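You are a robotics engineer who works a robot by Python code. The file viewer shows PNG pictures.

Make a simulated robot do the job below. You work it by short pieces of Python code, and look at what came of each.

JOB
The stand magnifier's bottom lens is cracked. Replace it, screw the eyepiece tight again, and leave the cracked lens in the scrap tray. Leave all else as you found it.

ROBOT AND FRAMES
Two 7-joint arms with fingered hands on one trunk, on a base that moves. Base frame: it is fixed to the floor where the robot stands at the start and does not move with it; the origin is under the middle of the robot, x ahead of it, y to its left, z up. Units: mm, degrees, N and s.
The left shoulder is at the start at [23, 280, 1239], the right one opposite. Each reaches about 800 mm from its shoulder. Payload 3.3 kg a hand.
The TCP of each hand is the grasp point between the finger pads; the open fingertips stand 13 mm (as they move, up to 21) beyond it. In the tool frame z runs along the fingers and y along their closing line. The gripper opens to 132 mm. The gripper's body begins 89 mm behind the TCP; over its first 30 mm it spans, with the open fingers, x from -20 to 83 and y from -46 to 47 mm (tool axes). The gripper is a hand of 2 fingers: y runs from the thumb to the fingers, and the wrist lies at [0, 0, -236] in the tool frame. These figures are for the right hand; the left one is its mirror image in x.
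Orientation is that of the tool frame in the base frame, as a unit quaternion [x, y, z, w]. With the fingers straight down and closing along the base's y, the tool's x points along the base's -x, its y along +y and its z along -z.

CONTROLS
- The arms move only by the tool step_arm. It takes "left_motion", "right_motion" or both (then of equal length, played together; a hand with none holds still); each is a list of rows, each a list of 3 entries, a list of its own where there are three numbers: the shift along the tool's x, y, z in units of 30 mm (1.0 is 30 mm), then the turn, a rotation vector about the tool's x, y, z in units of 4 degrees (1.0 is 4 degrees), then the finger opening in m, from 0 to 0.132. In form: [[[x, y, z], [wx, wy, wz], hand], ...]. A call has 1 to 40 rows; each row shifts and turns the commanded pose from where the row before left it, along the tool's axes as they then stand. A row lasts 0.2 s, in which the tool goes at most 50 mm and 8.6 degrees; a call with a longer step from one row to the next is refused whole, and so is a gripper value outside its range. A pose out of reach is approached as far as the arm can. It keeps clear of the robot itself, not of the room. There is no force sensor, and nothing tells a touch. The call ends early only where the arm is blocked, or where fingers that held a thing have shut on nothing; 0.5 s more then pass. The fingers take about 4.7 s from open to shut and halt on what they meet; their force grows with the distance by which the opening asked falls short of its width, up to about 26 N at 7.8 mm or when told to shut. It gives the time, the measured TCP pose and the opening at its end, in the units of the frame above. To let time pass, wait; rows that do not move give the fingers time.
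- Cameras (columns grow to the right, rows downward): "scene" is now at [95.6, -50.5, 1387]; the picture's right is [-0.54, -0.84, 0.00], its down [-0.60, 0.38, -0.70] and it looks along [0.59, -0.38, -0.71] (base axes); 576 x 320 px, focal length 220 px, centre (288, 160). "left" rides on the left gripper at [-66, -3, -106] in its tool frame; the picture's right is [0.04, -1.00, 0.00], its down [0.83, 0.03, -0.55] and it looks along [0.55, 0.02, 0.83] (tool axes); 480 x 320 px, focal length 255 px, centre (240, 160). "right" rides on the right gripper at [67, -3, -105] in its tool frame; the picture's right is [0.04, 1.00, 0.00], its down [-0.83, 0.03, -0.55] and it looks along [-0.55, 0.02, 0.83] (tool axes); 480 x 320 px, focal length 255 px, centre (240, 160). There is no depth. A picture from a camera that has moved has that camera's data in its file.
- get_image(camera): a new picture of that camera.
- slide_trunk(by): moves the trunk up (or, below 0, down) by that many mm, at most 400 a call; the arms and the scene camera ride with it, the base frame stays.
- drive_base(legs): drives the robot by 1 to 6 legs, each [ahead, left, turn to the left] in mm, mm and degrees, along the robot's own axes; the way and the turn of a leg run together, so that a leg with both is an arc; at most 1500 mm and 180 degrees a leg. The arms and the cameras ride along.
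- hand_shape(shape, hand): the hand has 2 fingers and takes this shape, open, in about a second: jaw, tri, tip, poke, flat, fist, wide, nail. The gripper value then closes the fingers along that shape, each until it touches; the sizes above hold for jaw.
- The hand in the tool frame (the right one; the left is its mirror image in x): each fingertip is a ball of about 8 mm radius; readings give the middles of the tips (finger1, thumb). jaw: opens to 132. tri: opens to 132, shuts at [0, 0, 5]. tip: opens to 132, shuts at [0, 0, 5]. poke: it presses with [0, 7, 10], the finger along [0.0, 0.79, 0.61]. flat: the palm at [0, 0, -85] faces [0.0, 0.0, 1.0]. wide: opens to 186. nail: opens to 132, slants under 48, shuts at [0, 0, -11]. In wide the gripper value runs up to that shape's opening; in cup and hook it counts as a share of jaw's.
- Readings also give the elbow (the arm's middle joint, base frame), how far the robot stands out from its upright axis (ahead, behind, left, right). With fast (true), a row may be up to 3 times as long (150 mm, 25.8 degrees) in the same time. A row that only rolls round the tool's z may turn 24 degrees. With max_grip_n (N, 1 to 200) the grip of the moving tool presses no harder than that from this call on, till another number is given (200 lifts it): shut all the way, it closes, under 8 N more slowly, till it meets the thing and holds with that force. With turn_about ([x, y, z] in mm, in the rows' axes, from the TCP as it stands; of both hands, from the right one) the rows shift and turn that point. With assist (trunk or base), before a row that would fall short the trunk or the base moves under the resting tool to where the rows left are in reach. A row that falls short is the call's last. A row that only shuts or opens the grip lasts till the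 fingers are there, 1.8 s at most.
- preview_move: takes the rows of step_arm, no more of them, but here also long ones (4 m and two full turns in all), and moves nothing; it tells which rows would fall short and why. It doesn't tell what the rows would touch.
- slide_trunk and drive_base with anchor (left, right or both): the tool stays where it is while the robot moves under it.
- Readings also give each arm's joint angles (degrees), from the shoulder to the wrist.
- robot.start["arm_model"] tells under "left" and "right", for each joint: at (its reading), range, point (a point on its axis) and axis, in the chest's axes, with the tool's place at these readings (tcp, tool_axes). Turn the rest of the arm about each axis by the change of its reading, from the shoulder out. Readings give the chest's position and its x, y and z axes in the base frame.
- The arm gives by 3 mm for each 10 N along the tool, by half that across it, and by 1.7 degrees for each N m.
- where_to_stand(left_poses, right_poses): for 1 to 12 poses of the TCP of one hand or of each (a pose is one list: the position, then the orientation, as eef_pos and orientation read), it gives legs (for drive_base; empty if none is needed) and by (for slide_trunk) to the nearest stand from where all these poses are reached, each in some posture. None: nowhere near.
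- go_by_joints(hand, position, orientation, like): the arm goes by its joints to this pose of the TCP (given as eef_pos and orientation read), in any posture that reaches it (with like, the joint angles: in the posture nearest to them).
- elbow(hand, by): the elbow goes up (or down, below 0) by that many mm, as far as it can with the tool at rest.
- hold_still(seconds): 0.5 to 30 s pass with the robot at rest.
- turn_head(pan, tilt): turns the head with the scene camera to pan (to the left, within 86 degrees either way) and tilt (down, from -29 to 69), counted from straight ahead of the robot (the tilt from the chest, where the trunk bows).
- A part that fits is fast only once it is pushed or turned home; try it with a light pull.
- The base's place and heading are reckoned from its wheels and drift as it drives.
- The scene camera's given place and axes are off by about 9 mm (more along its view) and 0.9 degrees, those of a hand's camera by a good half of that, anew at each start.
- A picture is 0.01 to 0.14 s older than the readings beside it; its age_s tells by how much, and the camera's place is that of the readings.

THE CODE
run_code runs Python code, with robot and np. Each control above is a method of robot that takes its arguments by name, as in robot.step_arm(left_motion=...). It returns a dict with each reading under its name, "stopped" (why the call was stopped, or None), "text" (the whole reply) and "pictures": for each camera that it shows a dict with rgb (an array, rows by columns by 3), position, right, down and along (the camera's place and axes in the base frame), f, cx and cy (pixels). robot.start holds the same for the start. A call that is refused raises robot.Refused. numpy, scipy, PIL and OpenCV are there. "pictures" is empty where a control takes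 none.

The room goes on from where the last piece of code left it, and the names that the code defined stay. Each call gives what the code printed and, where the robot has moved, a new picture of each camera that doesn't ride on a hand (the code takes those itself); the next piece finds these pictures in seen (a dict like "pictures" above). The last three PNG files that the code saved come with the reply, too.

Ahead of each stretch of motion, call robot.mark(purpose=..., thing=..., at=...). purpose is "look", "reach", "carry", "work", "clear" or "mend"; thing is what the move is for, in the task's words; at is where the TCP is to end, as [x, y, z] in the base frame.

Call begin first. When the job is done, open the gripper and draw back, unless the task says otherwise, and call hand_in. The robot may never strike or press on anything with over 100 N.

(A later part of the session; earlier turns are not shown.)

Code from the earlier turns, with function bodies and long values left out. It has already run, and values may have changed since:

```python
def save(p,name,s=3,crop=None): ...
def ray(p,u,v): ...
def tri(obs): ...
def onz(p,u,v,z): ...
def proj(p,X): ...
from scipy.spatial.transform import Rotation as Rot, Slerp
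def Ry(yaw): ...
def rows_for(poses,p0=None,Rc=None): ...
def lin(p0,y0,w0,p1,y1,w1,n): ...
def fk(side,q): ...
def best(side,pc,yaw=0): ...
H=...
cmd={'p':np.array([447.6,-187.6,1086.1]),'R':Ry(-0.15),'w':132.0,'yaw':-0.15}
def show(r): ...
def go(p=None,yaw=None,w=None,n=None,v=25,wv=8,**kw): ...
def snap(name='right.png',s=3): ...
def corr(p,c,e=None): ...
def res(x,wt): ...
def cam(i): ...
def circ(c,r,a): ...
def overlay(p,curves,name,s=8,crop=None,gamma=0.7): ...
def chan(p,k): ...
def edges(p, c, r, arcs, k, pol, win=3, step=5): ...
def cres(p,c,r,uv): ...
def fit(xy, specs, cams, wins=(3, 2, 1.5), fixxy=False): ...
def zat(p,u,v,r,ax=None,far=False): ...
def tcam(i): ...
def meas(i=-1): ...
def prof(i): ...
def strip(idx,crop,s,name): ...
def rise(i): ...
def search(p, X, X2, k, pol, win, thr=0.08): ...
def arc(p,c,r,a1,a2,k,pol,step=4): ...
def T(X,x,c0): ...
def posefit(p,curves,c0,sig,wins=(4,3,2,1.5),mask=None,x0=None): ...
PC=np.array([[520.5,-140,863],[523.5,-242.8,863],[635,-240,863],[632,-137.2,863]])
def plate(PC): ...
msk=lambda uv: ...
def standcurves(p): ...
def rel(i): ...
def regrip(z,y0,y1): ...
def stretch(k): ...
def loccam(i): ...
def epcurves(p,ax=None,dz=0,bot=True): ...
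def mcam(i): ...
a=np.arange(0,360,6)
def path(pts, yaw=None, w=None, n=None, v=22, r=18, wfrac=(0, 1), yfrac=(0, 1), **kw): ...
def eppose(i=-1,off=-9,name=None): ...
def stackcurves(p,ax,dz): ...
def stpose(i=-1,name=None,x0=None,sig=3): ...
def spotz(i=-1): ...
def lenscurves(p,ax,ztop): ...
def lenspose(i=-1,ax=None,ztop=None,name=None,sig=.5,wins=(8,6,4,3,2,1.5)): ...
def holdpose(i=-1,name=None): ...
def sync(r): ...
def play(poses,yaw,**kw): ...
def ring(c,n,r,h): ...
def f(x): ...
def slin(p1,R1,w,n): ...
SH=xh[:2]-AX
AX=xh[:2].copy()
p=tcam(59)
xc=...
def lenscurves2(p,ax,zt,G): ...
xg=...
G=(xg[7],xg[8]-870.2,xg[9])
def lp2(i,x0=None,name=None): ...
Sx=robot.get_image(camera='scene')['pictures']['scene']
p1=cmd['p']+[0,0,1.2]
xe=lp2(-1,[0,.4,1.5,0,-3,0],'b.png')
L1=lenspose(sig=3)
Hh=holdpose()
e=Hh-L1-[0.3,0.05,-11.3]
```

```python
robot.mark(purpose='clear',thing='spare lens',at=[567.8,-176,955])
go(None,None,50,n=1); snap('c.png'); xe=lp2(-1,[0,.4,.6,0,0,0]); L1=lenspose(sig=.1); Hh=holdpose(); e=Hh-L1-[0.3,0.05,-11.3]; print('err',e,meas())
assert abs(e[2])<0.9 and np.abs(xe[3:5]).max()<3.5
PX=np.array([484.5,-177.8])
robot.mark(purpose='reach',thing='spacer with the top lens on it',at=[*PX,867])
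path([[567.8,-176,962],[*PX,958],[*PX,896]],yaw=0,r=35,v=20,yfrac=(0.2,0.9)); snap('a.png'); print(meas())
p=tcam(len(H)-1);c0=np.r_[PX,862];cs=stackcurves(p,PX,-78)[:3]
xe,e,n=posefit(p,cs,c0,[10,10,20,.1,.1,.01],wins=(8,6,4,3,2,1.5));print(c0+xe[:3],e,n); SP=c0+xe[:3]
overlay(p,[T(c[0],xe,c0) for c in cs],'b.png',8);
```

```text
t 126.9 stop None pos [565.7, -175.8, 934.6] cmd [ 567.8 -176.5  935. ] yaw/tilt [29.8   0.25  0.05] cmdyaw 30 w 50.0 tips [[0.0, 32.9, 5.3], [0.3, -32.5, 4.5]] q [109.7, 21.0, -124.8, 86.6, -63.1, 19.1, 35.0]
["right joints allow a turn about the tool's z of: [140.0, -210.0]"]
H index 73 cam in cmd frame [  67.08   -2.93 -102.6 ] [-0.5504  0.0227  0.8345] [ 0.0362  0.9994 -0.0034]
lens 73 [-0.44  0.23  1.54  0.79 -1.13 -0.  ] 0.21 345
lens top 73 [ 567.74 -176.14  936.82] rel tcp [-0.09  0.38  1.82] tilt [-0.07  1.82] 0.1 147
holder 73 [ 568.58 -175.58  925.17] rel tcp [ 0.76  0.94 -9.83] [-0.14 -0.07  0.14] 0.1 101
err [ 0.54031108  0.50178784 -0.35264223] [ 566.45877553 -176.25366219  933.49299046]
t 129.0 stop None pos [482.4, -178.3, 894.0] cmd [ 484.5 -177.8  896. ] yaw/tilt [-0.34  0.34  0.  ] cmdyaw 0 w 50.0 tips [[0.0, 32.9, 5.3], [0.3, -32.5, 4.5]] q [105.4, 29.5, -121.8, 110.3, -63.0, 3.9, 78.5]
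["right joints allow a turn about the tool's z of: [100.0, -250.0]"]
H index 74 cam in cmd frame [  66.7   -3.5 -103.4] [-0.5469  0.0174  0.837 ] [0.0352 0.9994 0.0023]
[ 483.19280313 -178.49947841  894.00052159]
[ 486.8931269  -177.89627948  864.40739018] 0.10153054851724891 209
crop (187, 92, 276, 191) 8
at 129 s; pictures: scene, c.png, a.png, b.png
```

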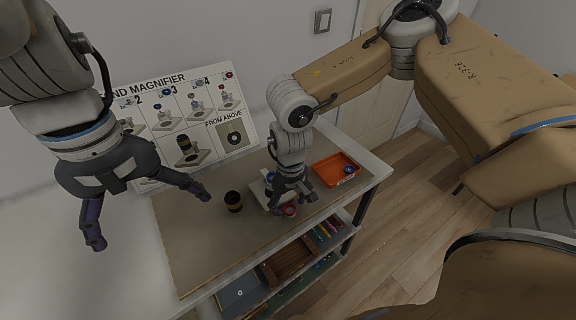

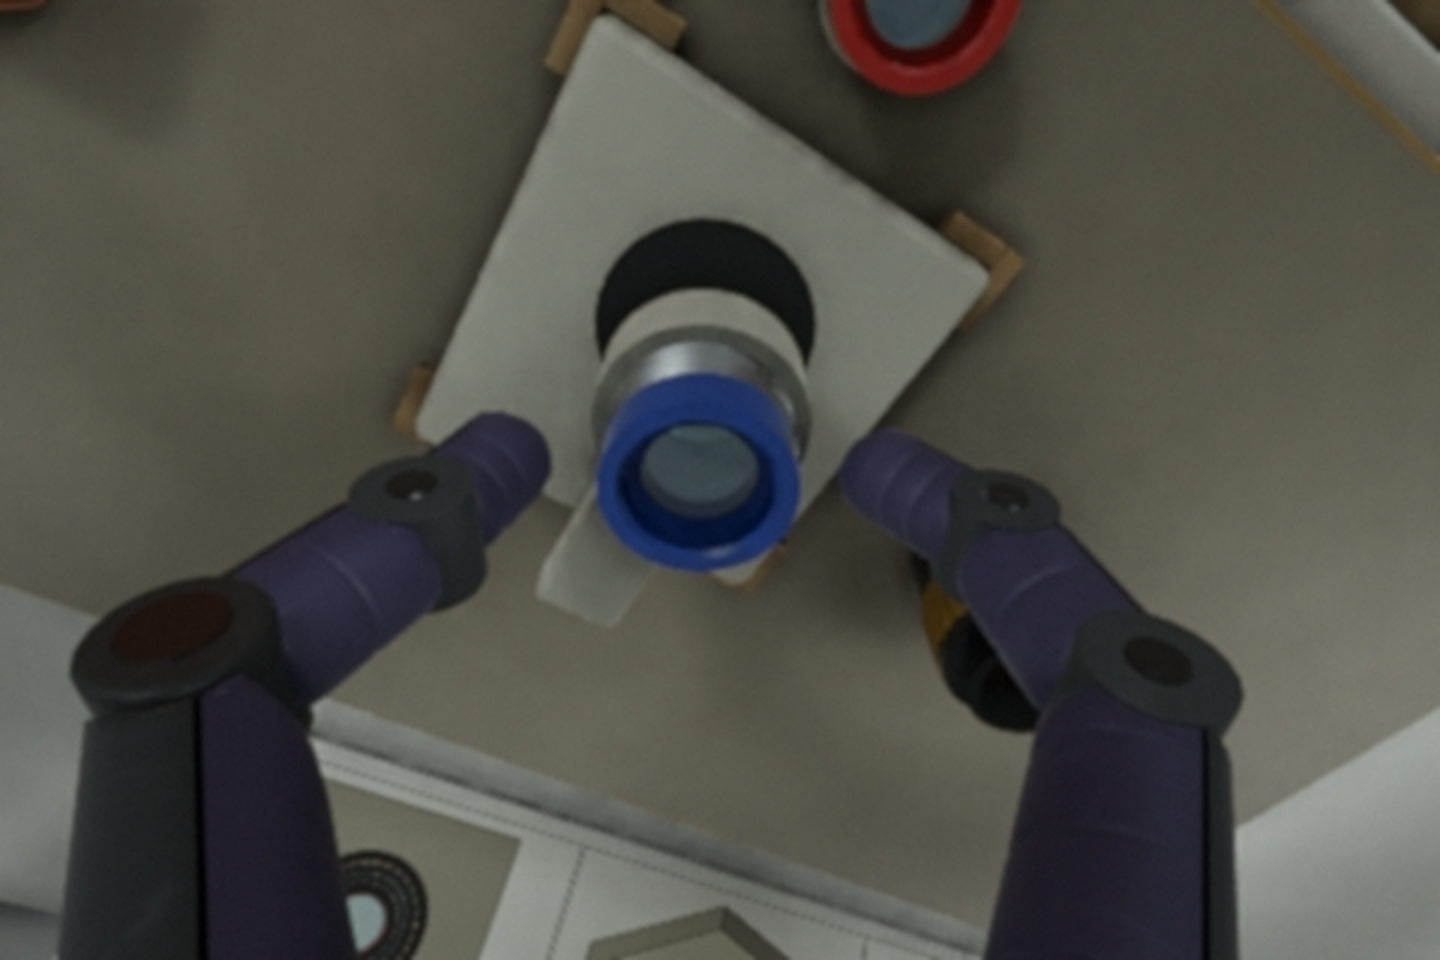

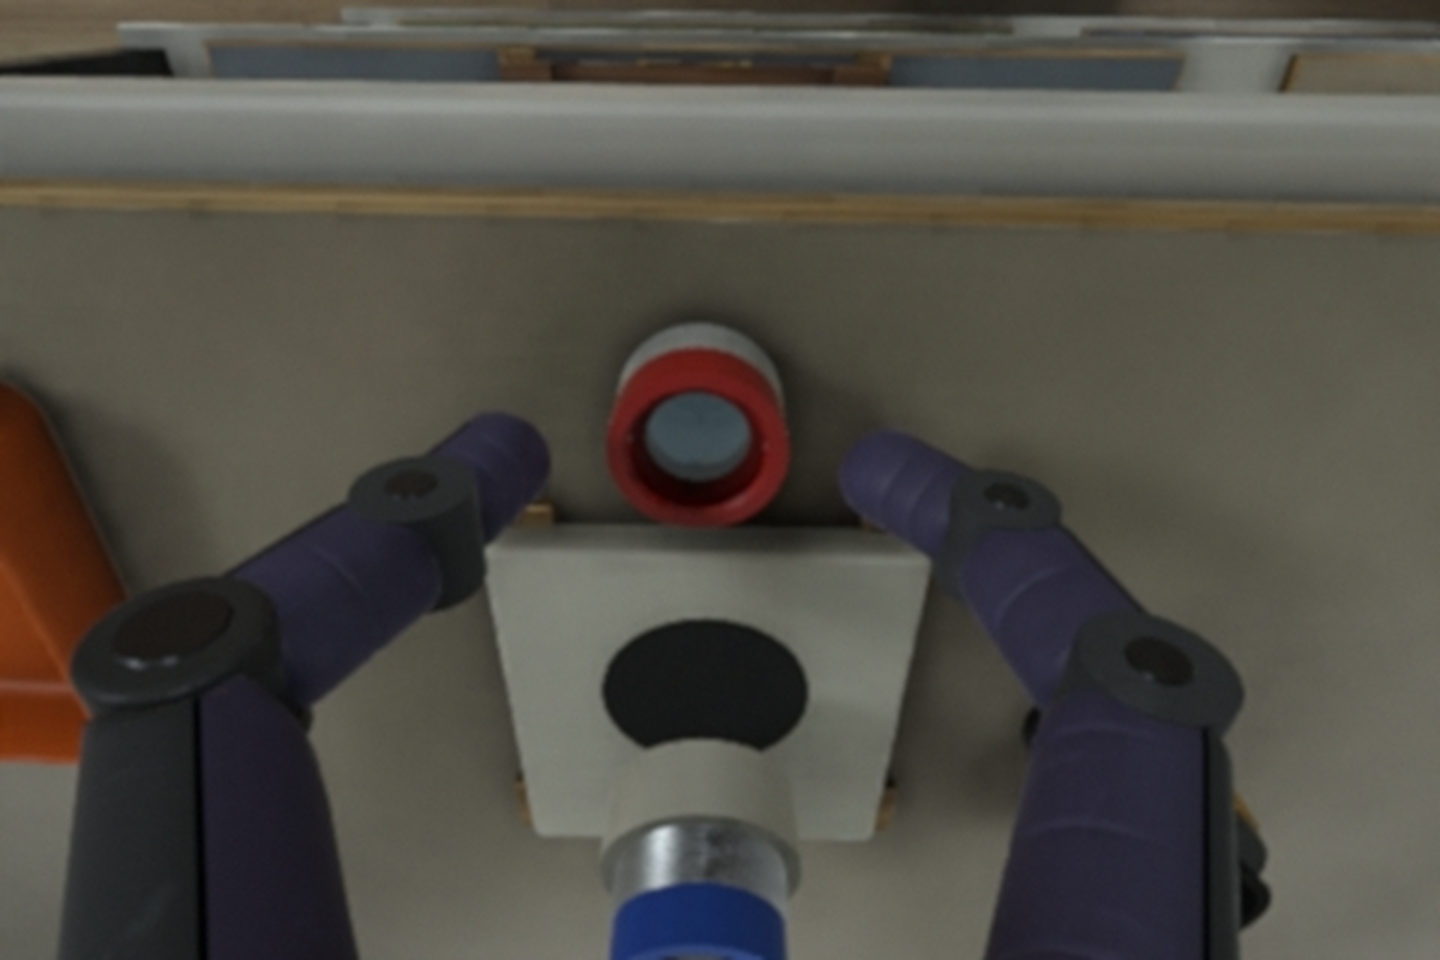

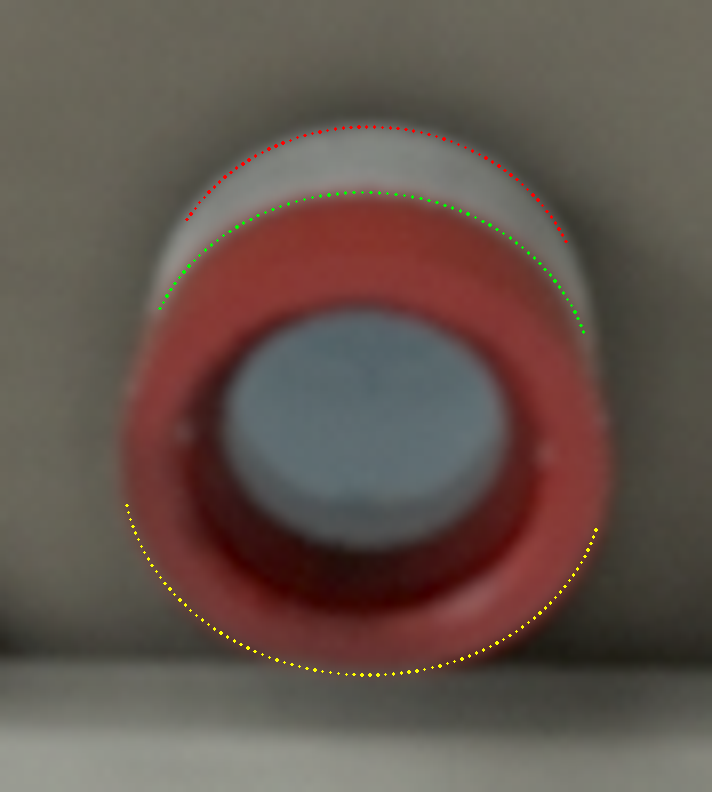

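```python
go([SP[0]-0.2,SP[1]-0.2,869.5],None,42,n=3); snap('a.png'); xe=stpose(); print(meas())
if np.abs(xe[:2]-[0,0.3]).max()>1.5 or abs(xe[2]-0.3)>1.5:
    go(cmd['p']+(xe[:3]-[0,.3,.3])*0.9,None,None,n=1); snap('a.png'); xe=stpose()
go(cmd['p']+(xe[:3]-[0,.3,.3])*0.7,None,0,n=1,max_grip_n=18); snap('a.png'); xe=stpose(name='b.png')
```

```text
t 130.0 stop None pos [485.4, -176.5, 869.7] cmd [ 486.7 -178.1  869.5] yaw/tilt [-0.23  0.34  0.  ] cmdyaw 0 w 39.9 tips [[-0.3, 27.5, 5.4], [0.4, -28.9, 4.6]] q [101.4, 28.5, -122.8, 107.3, -61.1, 1.1, 76.7]
["right joints allow a turn about the tool's z of: [100.0, -250.0]"]
H index 75 cam in cmd frame [  68.19   -1.1  -105.2 ] [-0.5471  0.0179  0.8369] [0.0358 0.9994 0.002 ]
stack in hand 75 [ 0.28 -1.17 -1.27 -0.08  0.11 -0.  ] 0.1 209
[ 485.04013563 -176.48298027  869.50052959]
t 130.4 stop None pos [484.9, -180.0, 867.8] cmd [ 486.9 -179.4  868.1] yaw/tilt [-0.23  0.34  0.12] cmdyaw 0 w 40.6 tips [[-0.1, 28.8, 5.5], [0.1, -30.2, 5.3]] q [101.4, 28.7, -122.9, 107.3, -61.0, 1.0, 76.5]
["right joints allow a turn about the tool's z of: [100.0, -250.0]"]
H index 76 cam in cmd frame [  68.84   -2.48 -105.22] [-0.5478  0.0184  0.8365] [0.0358 0.9994 0.0016]
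stack in hand 76 [ 0.55  0.16 -0.61 -0.02  0.31  0.  ] 0.1 209
t 131.7 stop None pos [484.8, -179.0, 866.9] cmd [ 487.3 -179.5  867.4] yaw/tilt [-0.23  0.34  0.12] cmdyaw 0 w 28.2 tips [[0.1, 21.5, 5.7], [-0.7, -21.4, 4.4]] q [101.2, 28.7, -122.9, 107.2, -60.9, 0.8, 76.4]
["right joints allow a turn about the tool's z of: [100.0, -250.0]"]
H index 77 cam in cmd frame [  68.23   -2.08 -103.95] [-0.5471  0.019   0.837 ] [ 0.0343  0.9994 -0.0003]
stack in hand 77 [ 1.13  0.75  0.74 -0.19  0.83  0.  ] 0.1 208
crop (170, 55, 300, 220) 6
at 132 s; pictures: scene, a.png, b.png
```

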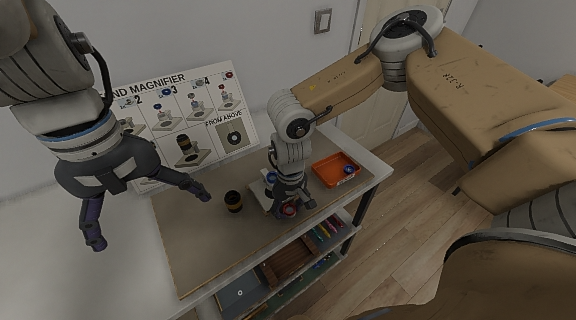

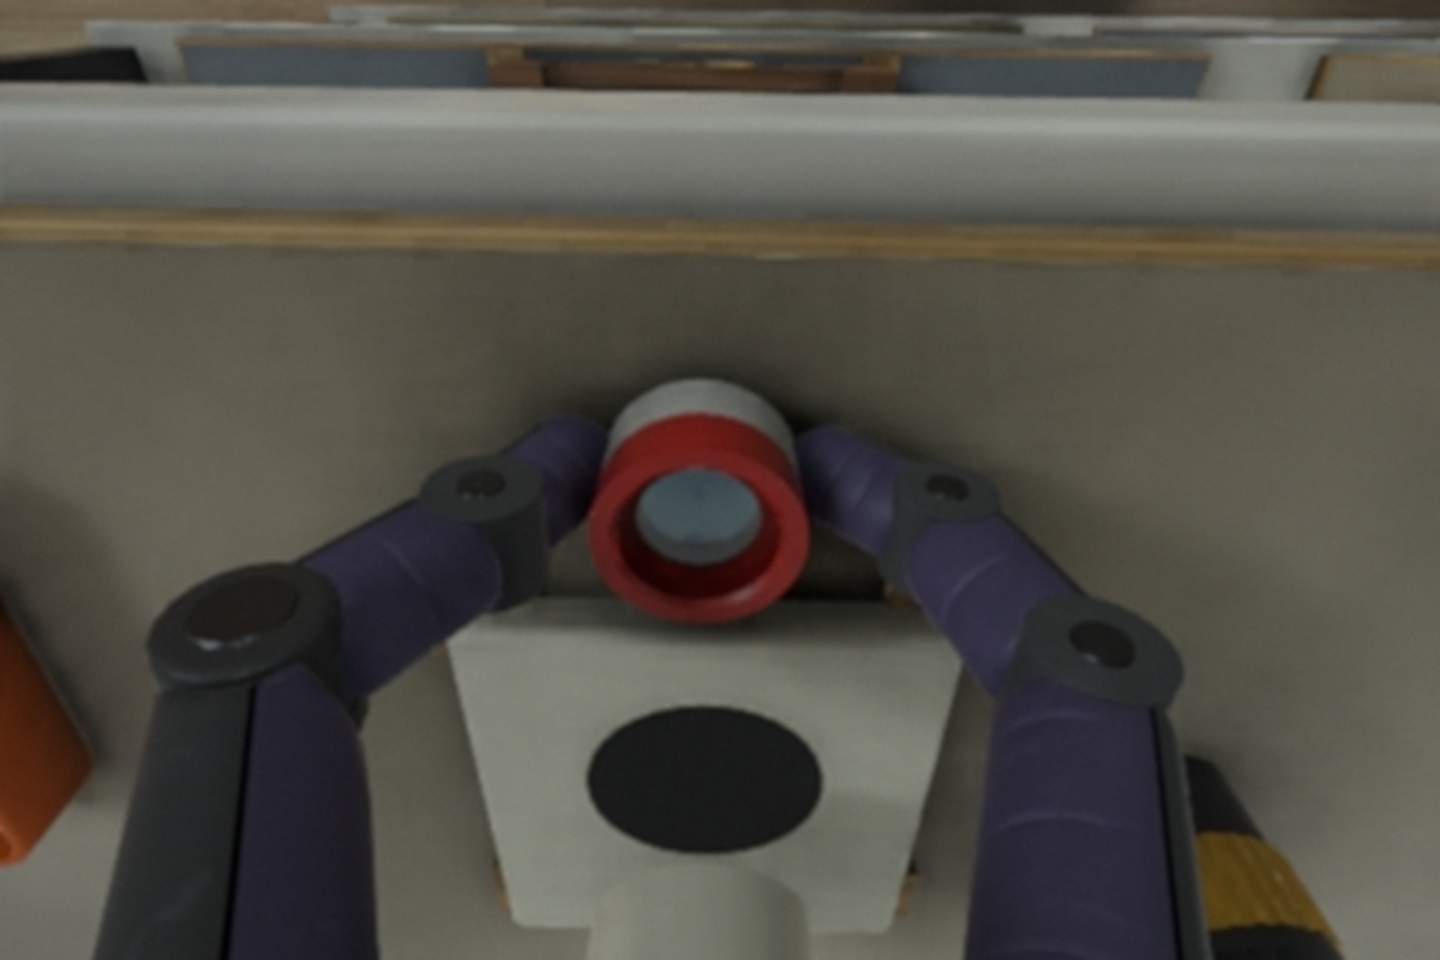

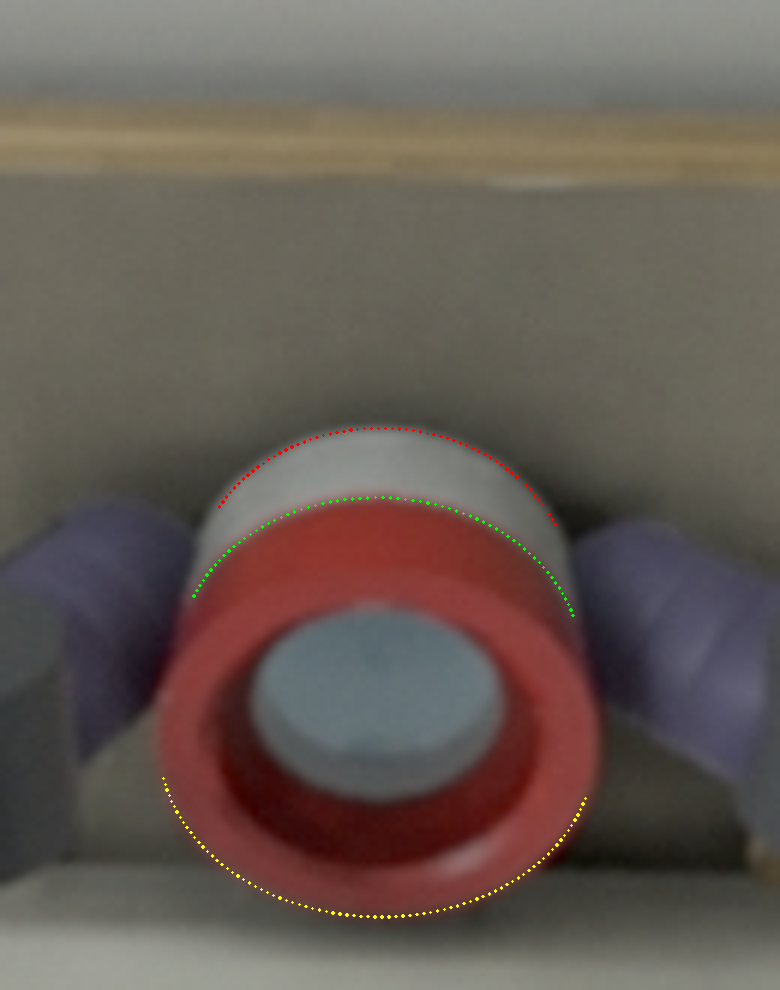

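```python
robot.mark(purpose='carry',thing='spacer with the top lens on it',at=[567.5,-176.3,946])
path([[487.3,-179.3,972],[567.3,-176.3,972],[567.3,-176.3,957]],r=35,v=15); snap('a.png'); print(meas())
def sterr(i=-1):
    i=i%len(H);xe=stpose(i);Hh=holdpose(i)-H[i]['cp'];tip=xe[:3]+Rot.from_rotvec(np.radians(xe[3:])).apply([0,0,-8])+[0,0,8]
    return Hh-tip
def withold(f,*a):
    global AX
    AX=AX-SH;PC[:,:2]-=SH
    try: return f(*a)
    finally: AX=AX+SH;PC[:,:2]+=SH
r35=withold(sterr,35);r36=withold(sterr,36);r37=withold(sterr,37);print(r35,r36,r37)
print('now',sterr())
strip([37,len(H)-1],(185,55,280,215),7,'c.png')
```

```text
t 134.7 stop None pos [567.3, -176.0, 955.6] cmd [ 567.3 -176.3  957. ] yaw/tilt [-0.23  0.46  0.  ] cmdyaw 0 w 28.0 tips [[0.1, 21.5, 5.7], [-0.7, -21.4, 4.4]] q [111.0, 21.7, -120.9, 86.4, -68.2, 20.2, 63.7]
["right joints allow a turn about the tool's z of: [110.0, -240.0]"]
H index 78 cam in cmd frame [  67.4   -1.6 -104.9] [-0.5465  0.0187  0.8372] [0.0345 0.9994 0.0003]
[ 566.58467231 -175.58276934  955.98446131]
stack in hand 35 [-0.   -0.39 -0.02  0.08  0.32  0.  ] 0.09 209
holder 35 [ 567.79 -189.97  925.13] rel tcp [  0.79   0.03 -19.87] [-0.14  0.04 -0.2 ] 0.1 101
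stack in hand 36 [ 0.94  0.54  0.14  0.3   1.44 -0.  ] 0.1 209
holder 36 [ 567.82 -189.37  925.32] rel tcp [  0.82   1.23 -19.98] [-0.13  0.04 -0.26] 0.09 101
stack in hand 37 [ 0.62  0.52  0.36  0.66  1.56 -0.  ] 0.09 208
holder 37 [ 568.1  -189.4   925.09] rel tcp [  1.1    1.2  -27.91] [-0.13  0.06 -0.18] 0.1 101
[  0.84125379   0.40830673 -19.85556518] [  0.07851671   0.64659409 -20.12164126] [  0.70061697   0.58899465 -28.27010834]
stack in hand 78 [ 1.35  0.66  0.13 -0.83  1.83 -0.  ] 0.1 209
holder 78 [ 568.9  -175.92  925.52] rel tcp [  1.6    0.38 -31.48] [ 0.01 -0.4   0.09] 0.1 101
now [  0.50707156  -0.16391095 -31.61077487]
at 135 s; pictures: scene, a.png, c.png
```

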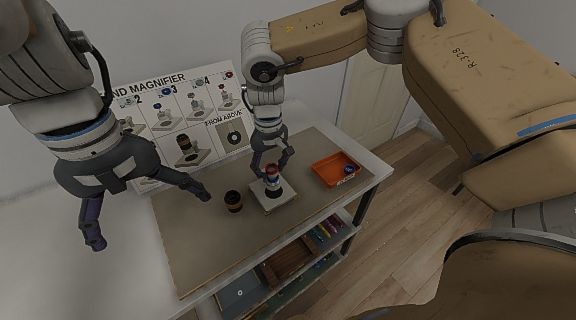

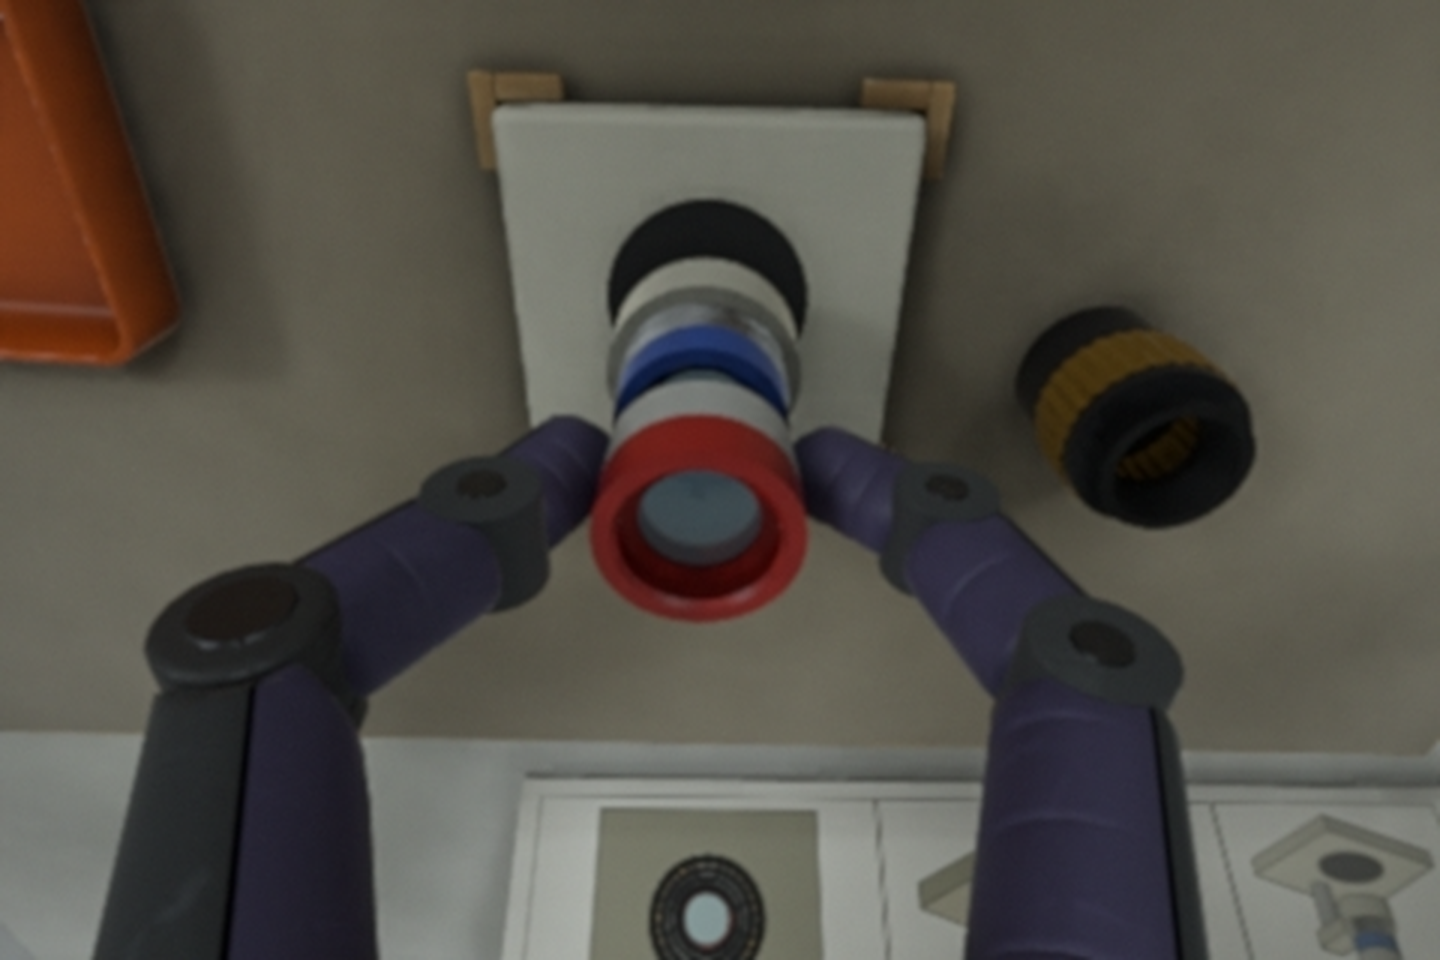

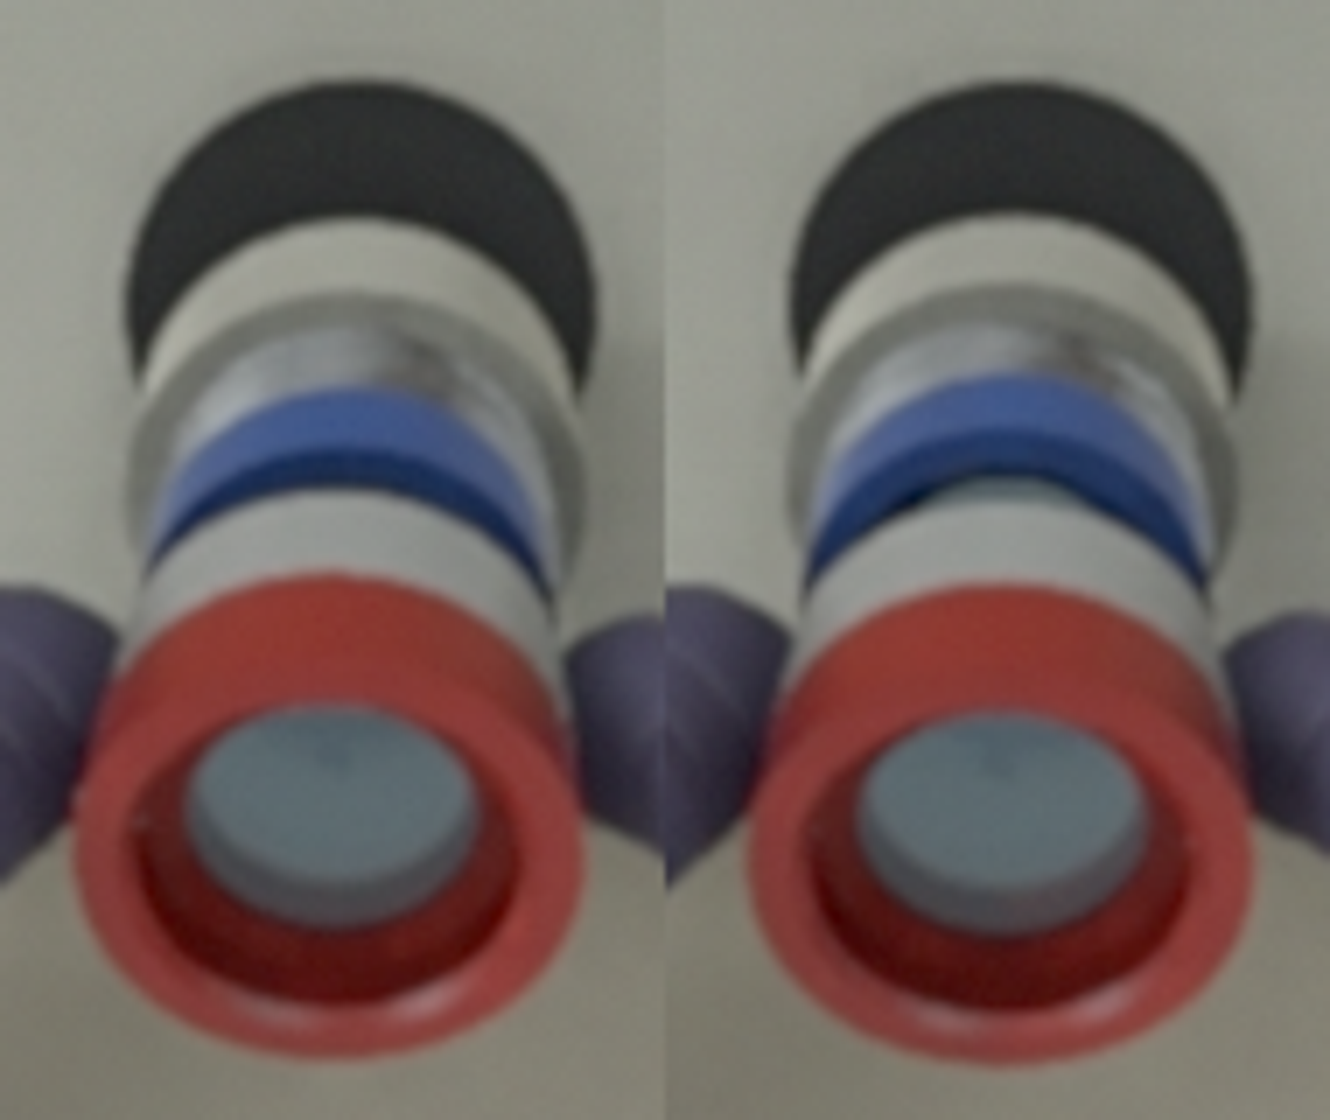

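```python
REF=np.array([0.65,0.3,-20.0])
go(cmd['p']+[-0.15,-0.3,-4.4],n=2); snap('a.png'); e=sterr()-REF; print('err',e)
p1=cmd['p']+[0.7*e[0],0.7*e[1],-1.0]; p2=p1+[0,0,-2.6]
play(lin(cmd['p'],0,0,p1,2,0,1)+lin(p1,2,0,p2,10,0,3),10); snap('a.png'); e=sterr()-REF; print('err',e)
strip([36,len(H)-2,len(H)-1],(185,55,280,215),6,'c.png')
```

```text
t 135.6 stop None pos [566.1, -176.6, 951.1] cmd [ 567.2 -176.6  952.6] yaw/tilt [-0.46  0.34 -0.11] cmdyaw 0 w 28.0 tips [[0.1, 21.5, 5.7], [-0.7, -21.4, 4.4]] q [110.5, 21.9, -121.0, 86.5, -67.8, 19.5, 63.7]
["right joints allow a turn about the tool's z of: [110.0, -240.0]"]
H index 79 cam in cmd frame [  66.35   -2.9  -104.4 ] [-0.5468  0.0196  0.837 ] [0.0368 0.9993 0.0007]
stack in hand 79 [ 1.36  0.74  0.12 -0.41  1.78  0.  ] 0.09 209
holder 79 [ 568.97 -175.25  924.56] rel tcp [  1.82   1.35 -28.04] [-0.01 -0.08  0.05] 0.1 101
err [ 0.05487219  0.36515846 -8.16065214]
t 136.9 stop None pos [564.3, -176.1, 948.4] cmd [ 567.2 -176.3  949. ] yaw/tilt [ 9.87  0.34 -0.03] cmdyaw 10 w 28.0 tips [[0.1, 21.5, 5.7], [-0.7, -21.4, 4.4]] q [111.8, 20.9, -124.4, 87.3, -64.4, 20.7, 55.3]
["right joints allow a turn about the tool's z of: [120.0, -230.0]"]
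H index 80 cam in cmd frame [  67.66   -0.82 -105.1 ] [-0.5485  0.0202  0.8359] [0.0371 0.9993 0.0003]
stack in hand 80 [ 1.3   0.83  0.13 -1.42  1.32  0.  ] 0.1 209
holder 80 [ 568.94 -176.17  925.14] rel tcp [  1.76   0.17 -23.86] [ 0.   -0.24 -0.06] 0.1 101
err [-0.01275418 -0.76393713 -3.99501165]
at 137 s; pictures: scene, a.png, c.png
```

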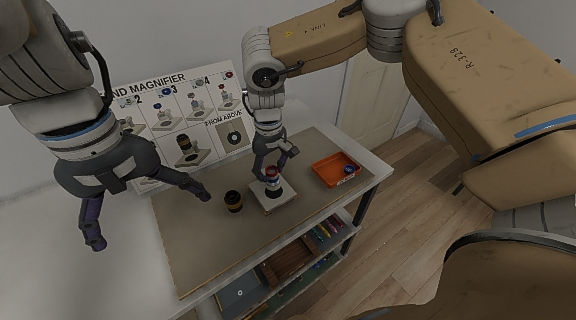

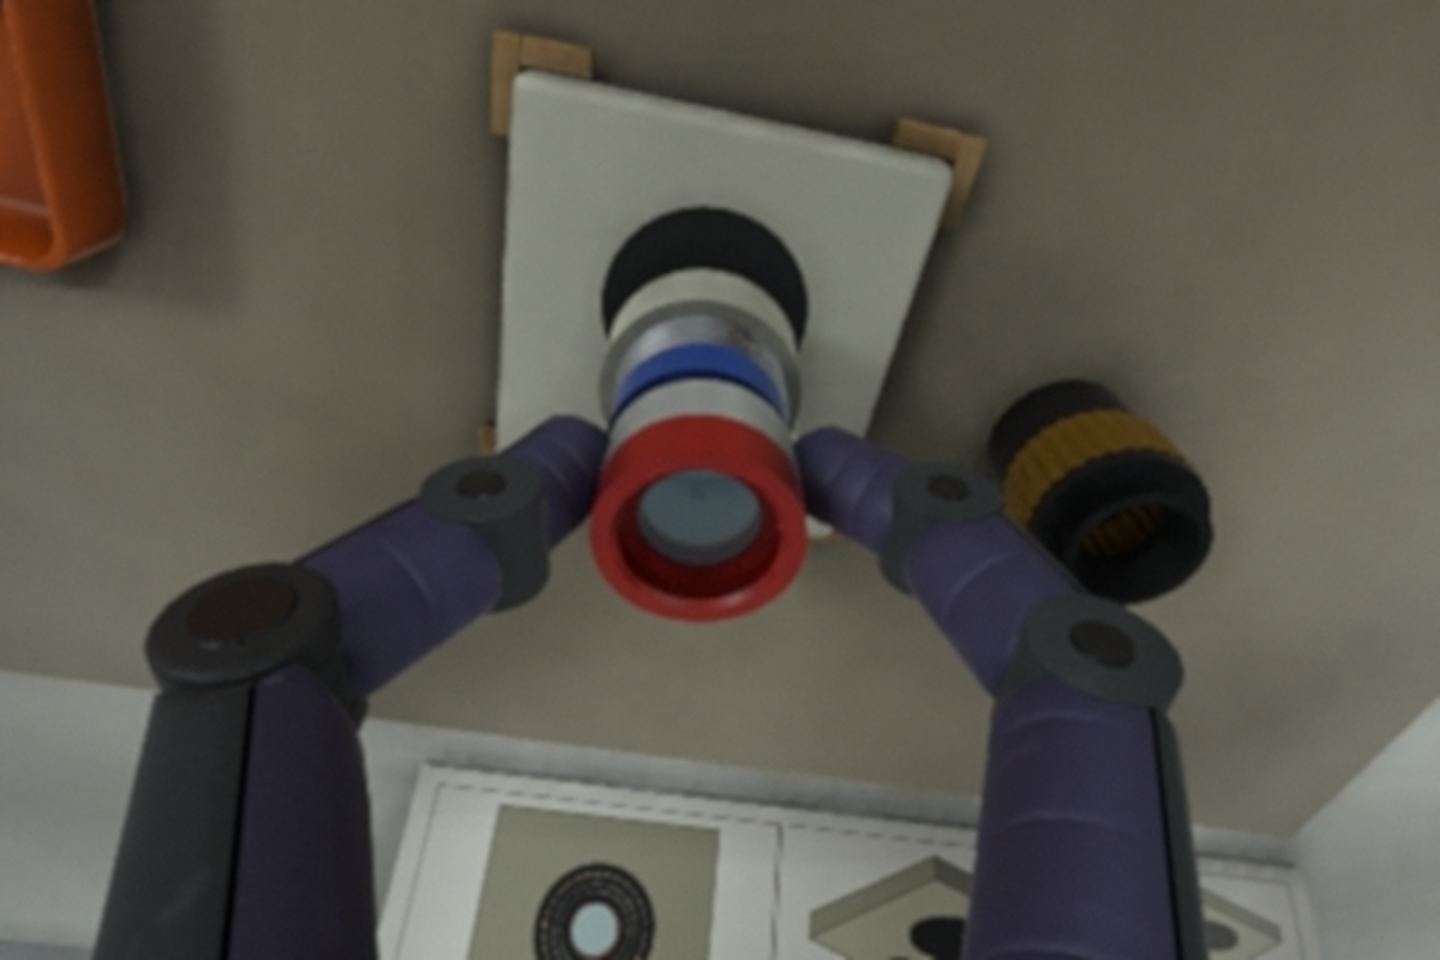

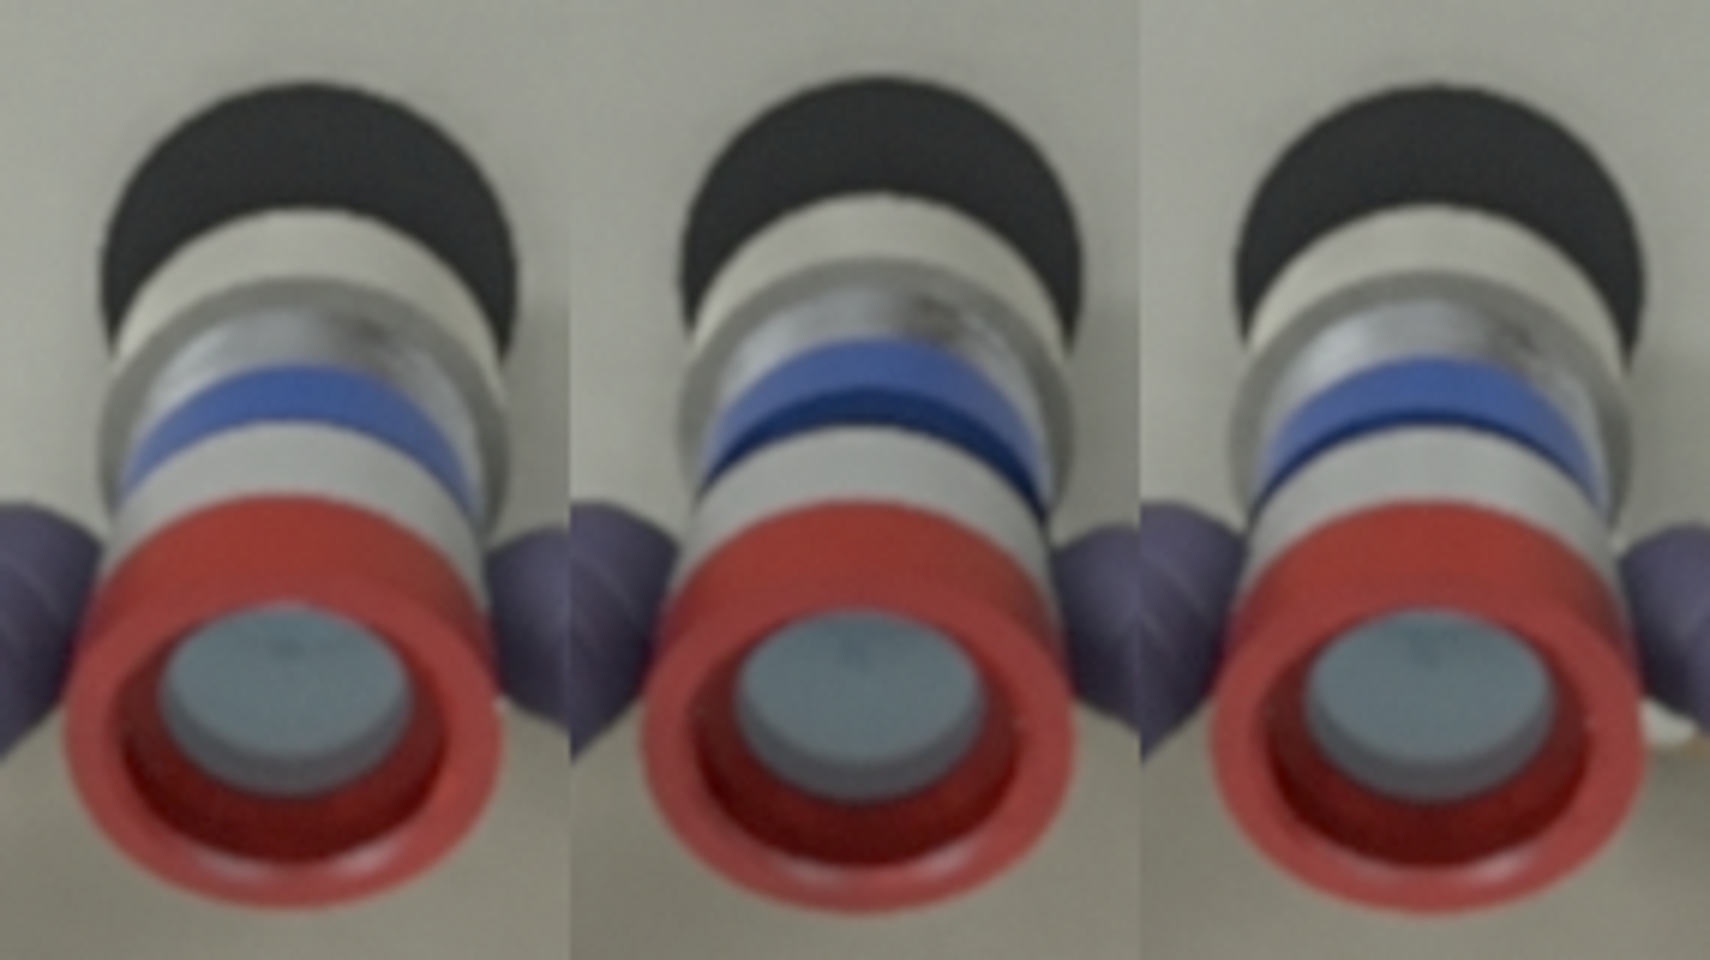

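```python
p1=cmd['p']+[0,-0.35,-1.0]; p2=p1+[0,0,-3.8]
play(lin(cmd['p'],10,0,p1,13,0,1)+lin(p1,13,0,p2,25,0,4),25); snap('a.png'); e=sterr()-REF; print('err',e,meas())
strip([36,len(H)-2,len(H)-1],(185,55,280,215),6,'c.png')
```

```text
t 138.1 stop None pos [567.0, -177.7, 944.1] cmd [ 567.2 -176.7  944.2] yaw/tilt [24.71  0.25  0.06] cmdyaw 25 w 28.1 tips [[0.1, 21.5, 5.7], [-0.7, -21.4, 4.4]] q [112.2, 20.6, -126.6, 87.6, -62.0, 21.0, 41.1]
["right joints allow a turn about the tool's z of: [140.0, -220.0]"]
H index 81 cam in cmd frame [  66.53   -2.86 -104.4 ] [-0.5489  0.0192  0.8357] [ 0.034   0.9995 -0.0007]
stack in hand 81 [ 1.32  1.46  0.59 -0.38  0.    0.  ] 0.1 209
holder 81 [ 568.8  -174.94  924.38] rel tcp [  1.61   1.76 -19.82] [-0.02 -0.07  0.35] 0.1 101
err [-0.35547953  0.04928959 -0.41561577] [ 567.0369833  -177.16778313  943.73854478]
at 138 s; pictures: scene, a.png, c.png
```

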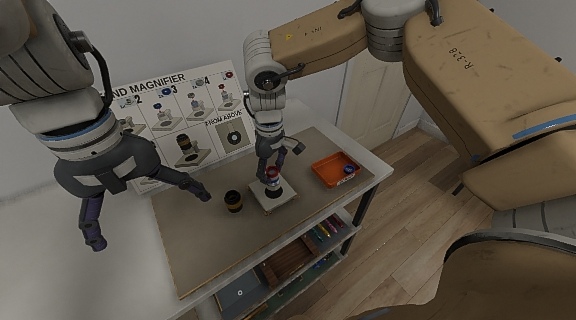

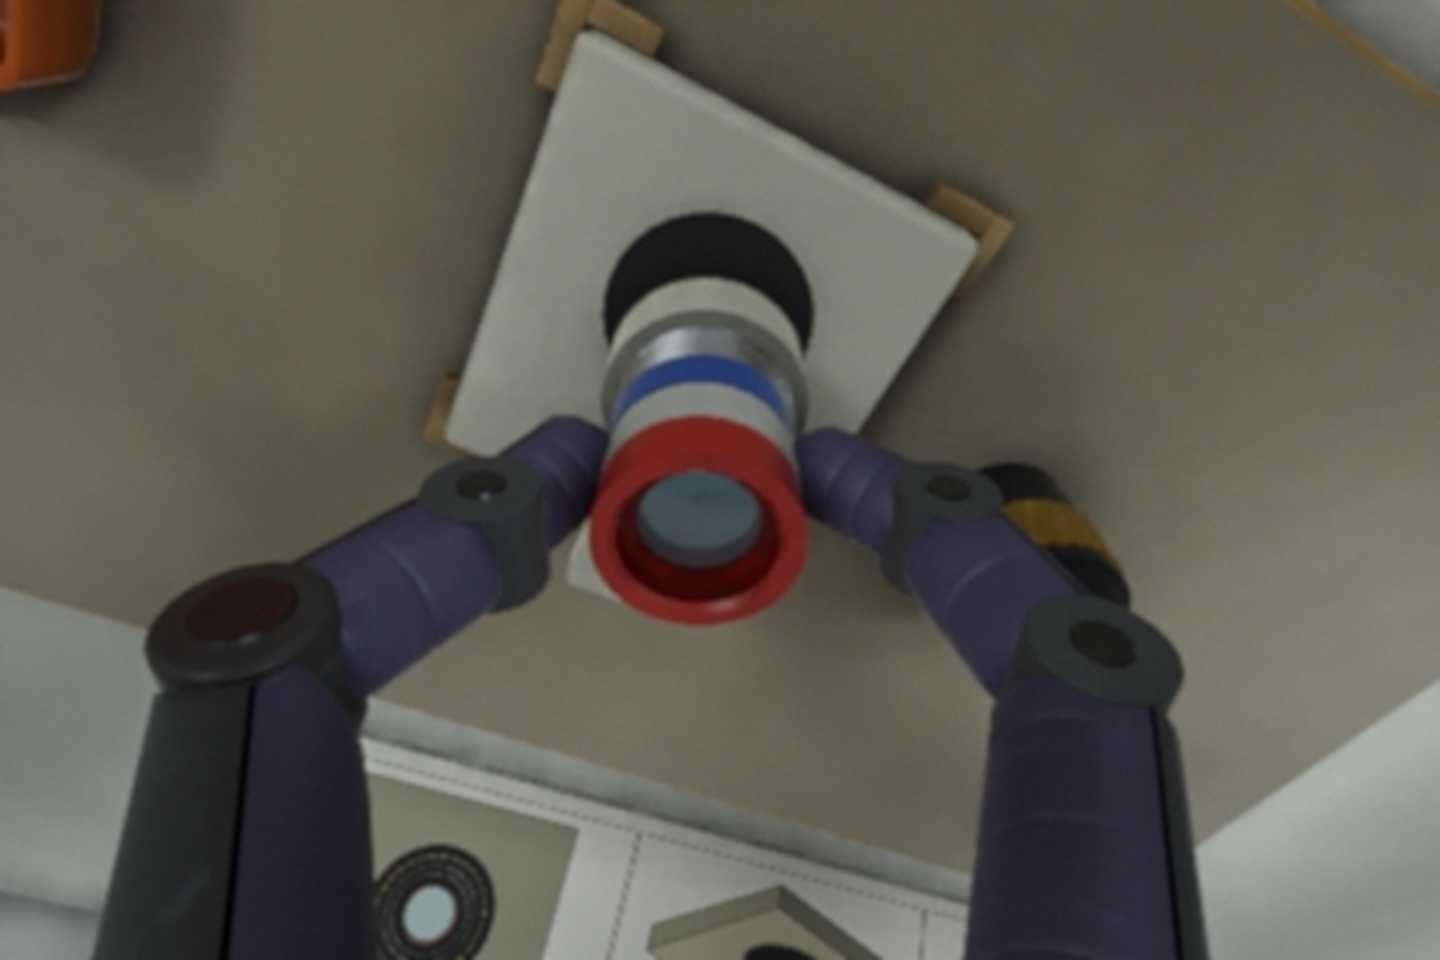

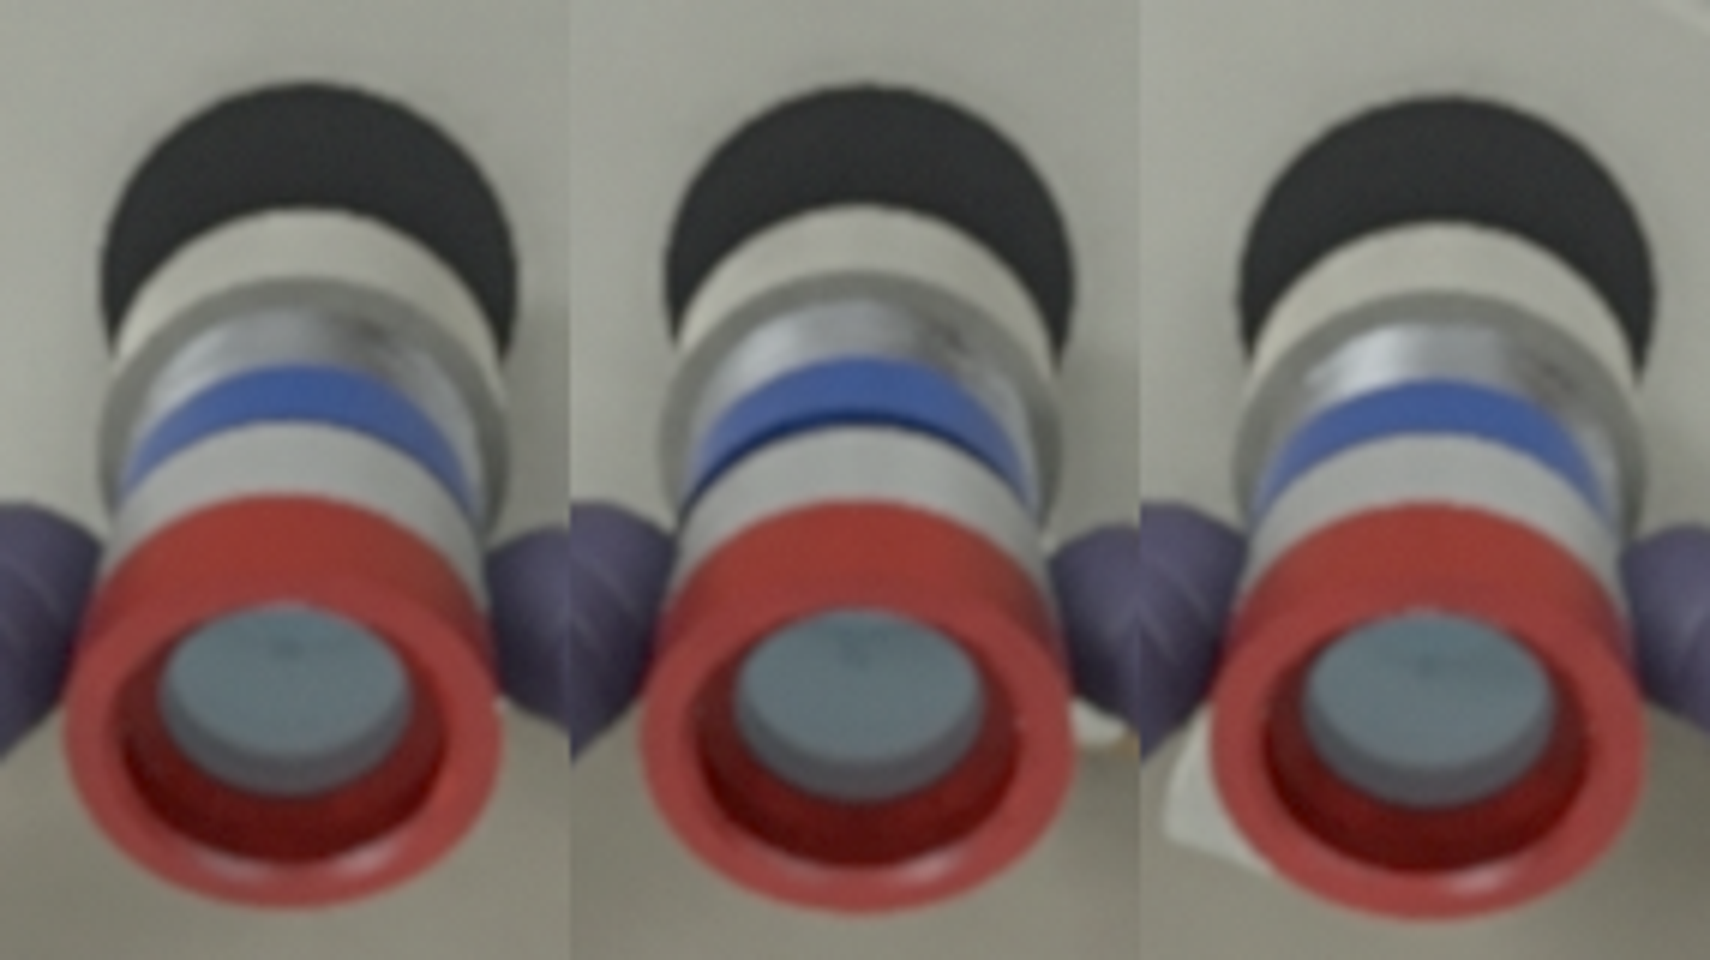

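```python
robot.mark(purpose='clear',thing='spacer with the top lens on it',at=[567.5,-176.5,980])
go(None,None,58,n=1); snap('c.png'); e=sterr()-REF; print('err',e)
assert abs(e[2])<1
EPX=np.array([590.5,-61.])
robot.mark(purpose='reach',thing='eyepiece',at=[*EPX,886])
path([[567.5,-176.5,992],[*EPX,985],[*EPX,925]],yaw=120,r=35,v=20,yfrac=(0.15,1)); snap('a.png'); print(meas())
p=tcam(len(H)-1);c0=np.r_[EPX,881];cs=epcurves(p,ax=EPX,dz=-64)
xe,e,n=posefit(p,cs,c0,[10,10,5,.1,.1,.01],wins=(8,6,4,3,2,1.5));print(c0+xe[:3],e,n); EP0=c0+xe[:3]
overlay(p,[T(c[0],xe,c0) for c in cs],'b.png',8);
```

```text
t 139.2 stop None pos [566.4, -176.5, 942.4] cmd [ 567.2 -176.7  944.2] yaw/tilt [24.71  0.22 -0.05] cmdyaw 25 w 57.5 tips [[0.5, 36.7, 4.6], [0.1, -37.1, 4.7]] q [112.1, 20.6, -126.7, 87.7, -62.0, 20.9, 41.2]
["right joints allow a turn about the tool's z of: [140.0, -220.0]"]
H index 82 cam in cmd frame [  66.69   -2.01 -103.7 ] [-0.5485  0.0183  0.8359] [ 0.0328  0.9994 -0.0004]
stack in hand 82 [ 1.54  1.33  1.86 -0.44  0.05 -0.  ] 0.1 209
holder 82 [ 568.98 -174.81  925.59] rel tcp [  1.8    1.89 -18.61] [ 0.   -0.1   0.21] 0.1 101
err [-0.38703308  0.31275392 -0.47594085]
t 142.4 stop None pos [589.7, -60.7, 924.5] cmd [590.5 -61.  925. ] yaw/tilt [119.84   0.13  -0.45] cmdyaw 120 w 57.5 tips [[0.5, 36.7, 4.6], [0.1, -37.1, 4.7]] q [106.9, -2.4, -129.0, 67.1, -58.6, 29.3, -47.7]
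["right joints allow a turn about the tool's z of: [240.0, -130.0]"]
H index 83 cam in cmd frame [  66.73   -2.58 -105.1 ] [-0.5492  0.0272  0.8353] [ 0.038   0.9993 -0.0076]
[589.85885826 -61.29215316 924.61887569]
[590.54498228 -60.54754106 880.8741913 ] 0.10197964394525118 252
crop (181, 63, 284, 184) 8
at 142 s; pictures: scene, c.png, a.png, b.png
```

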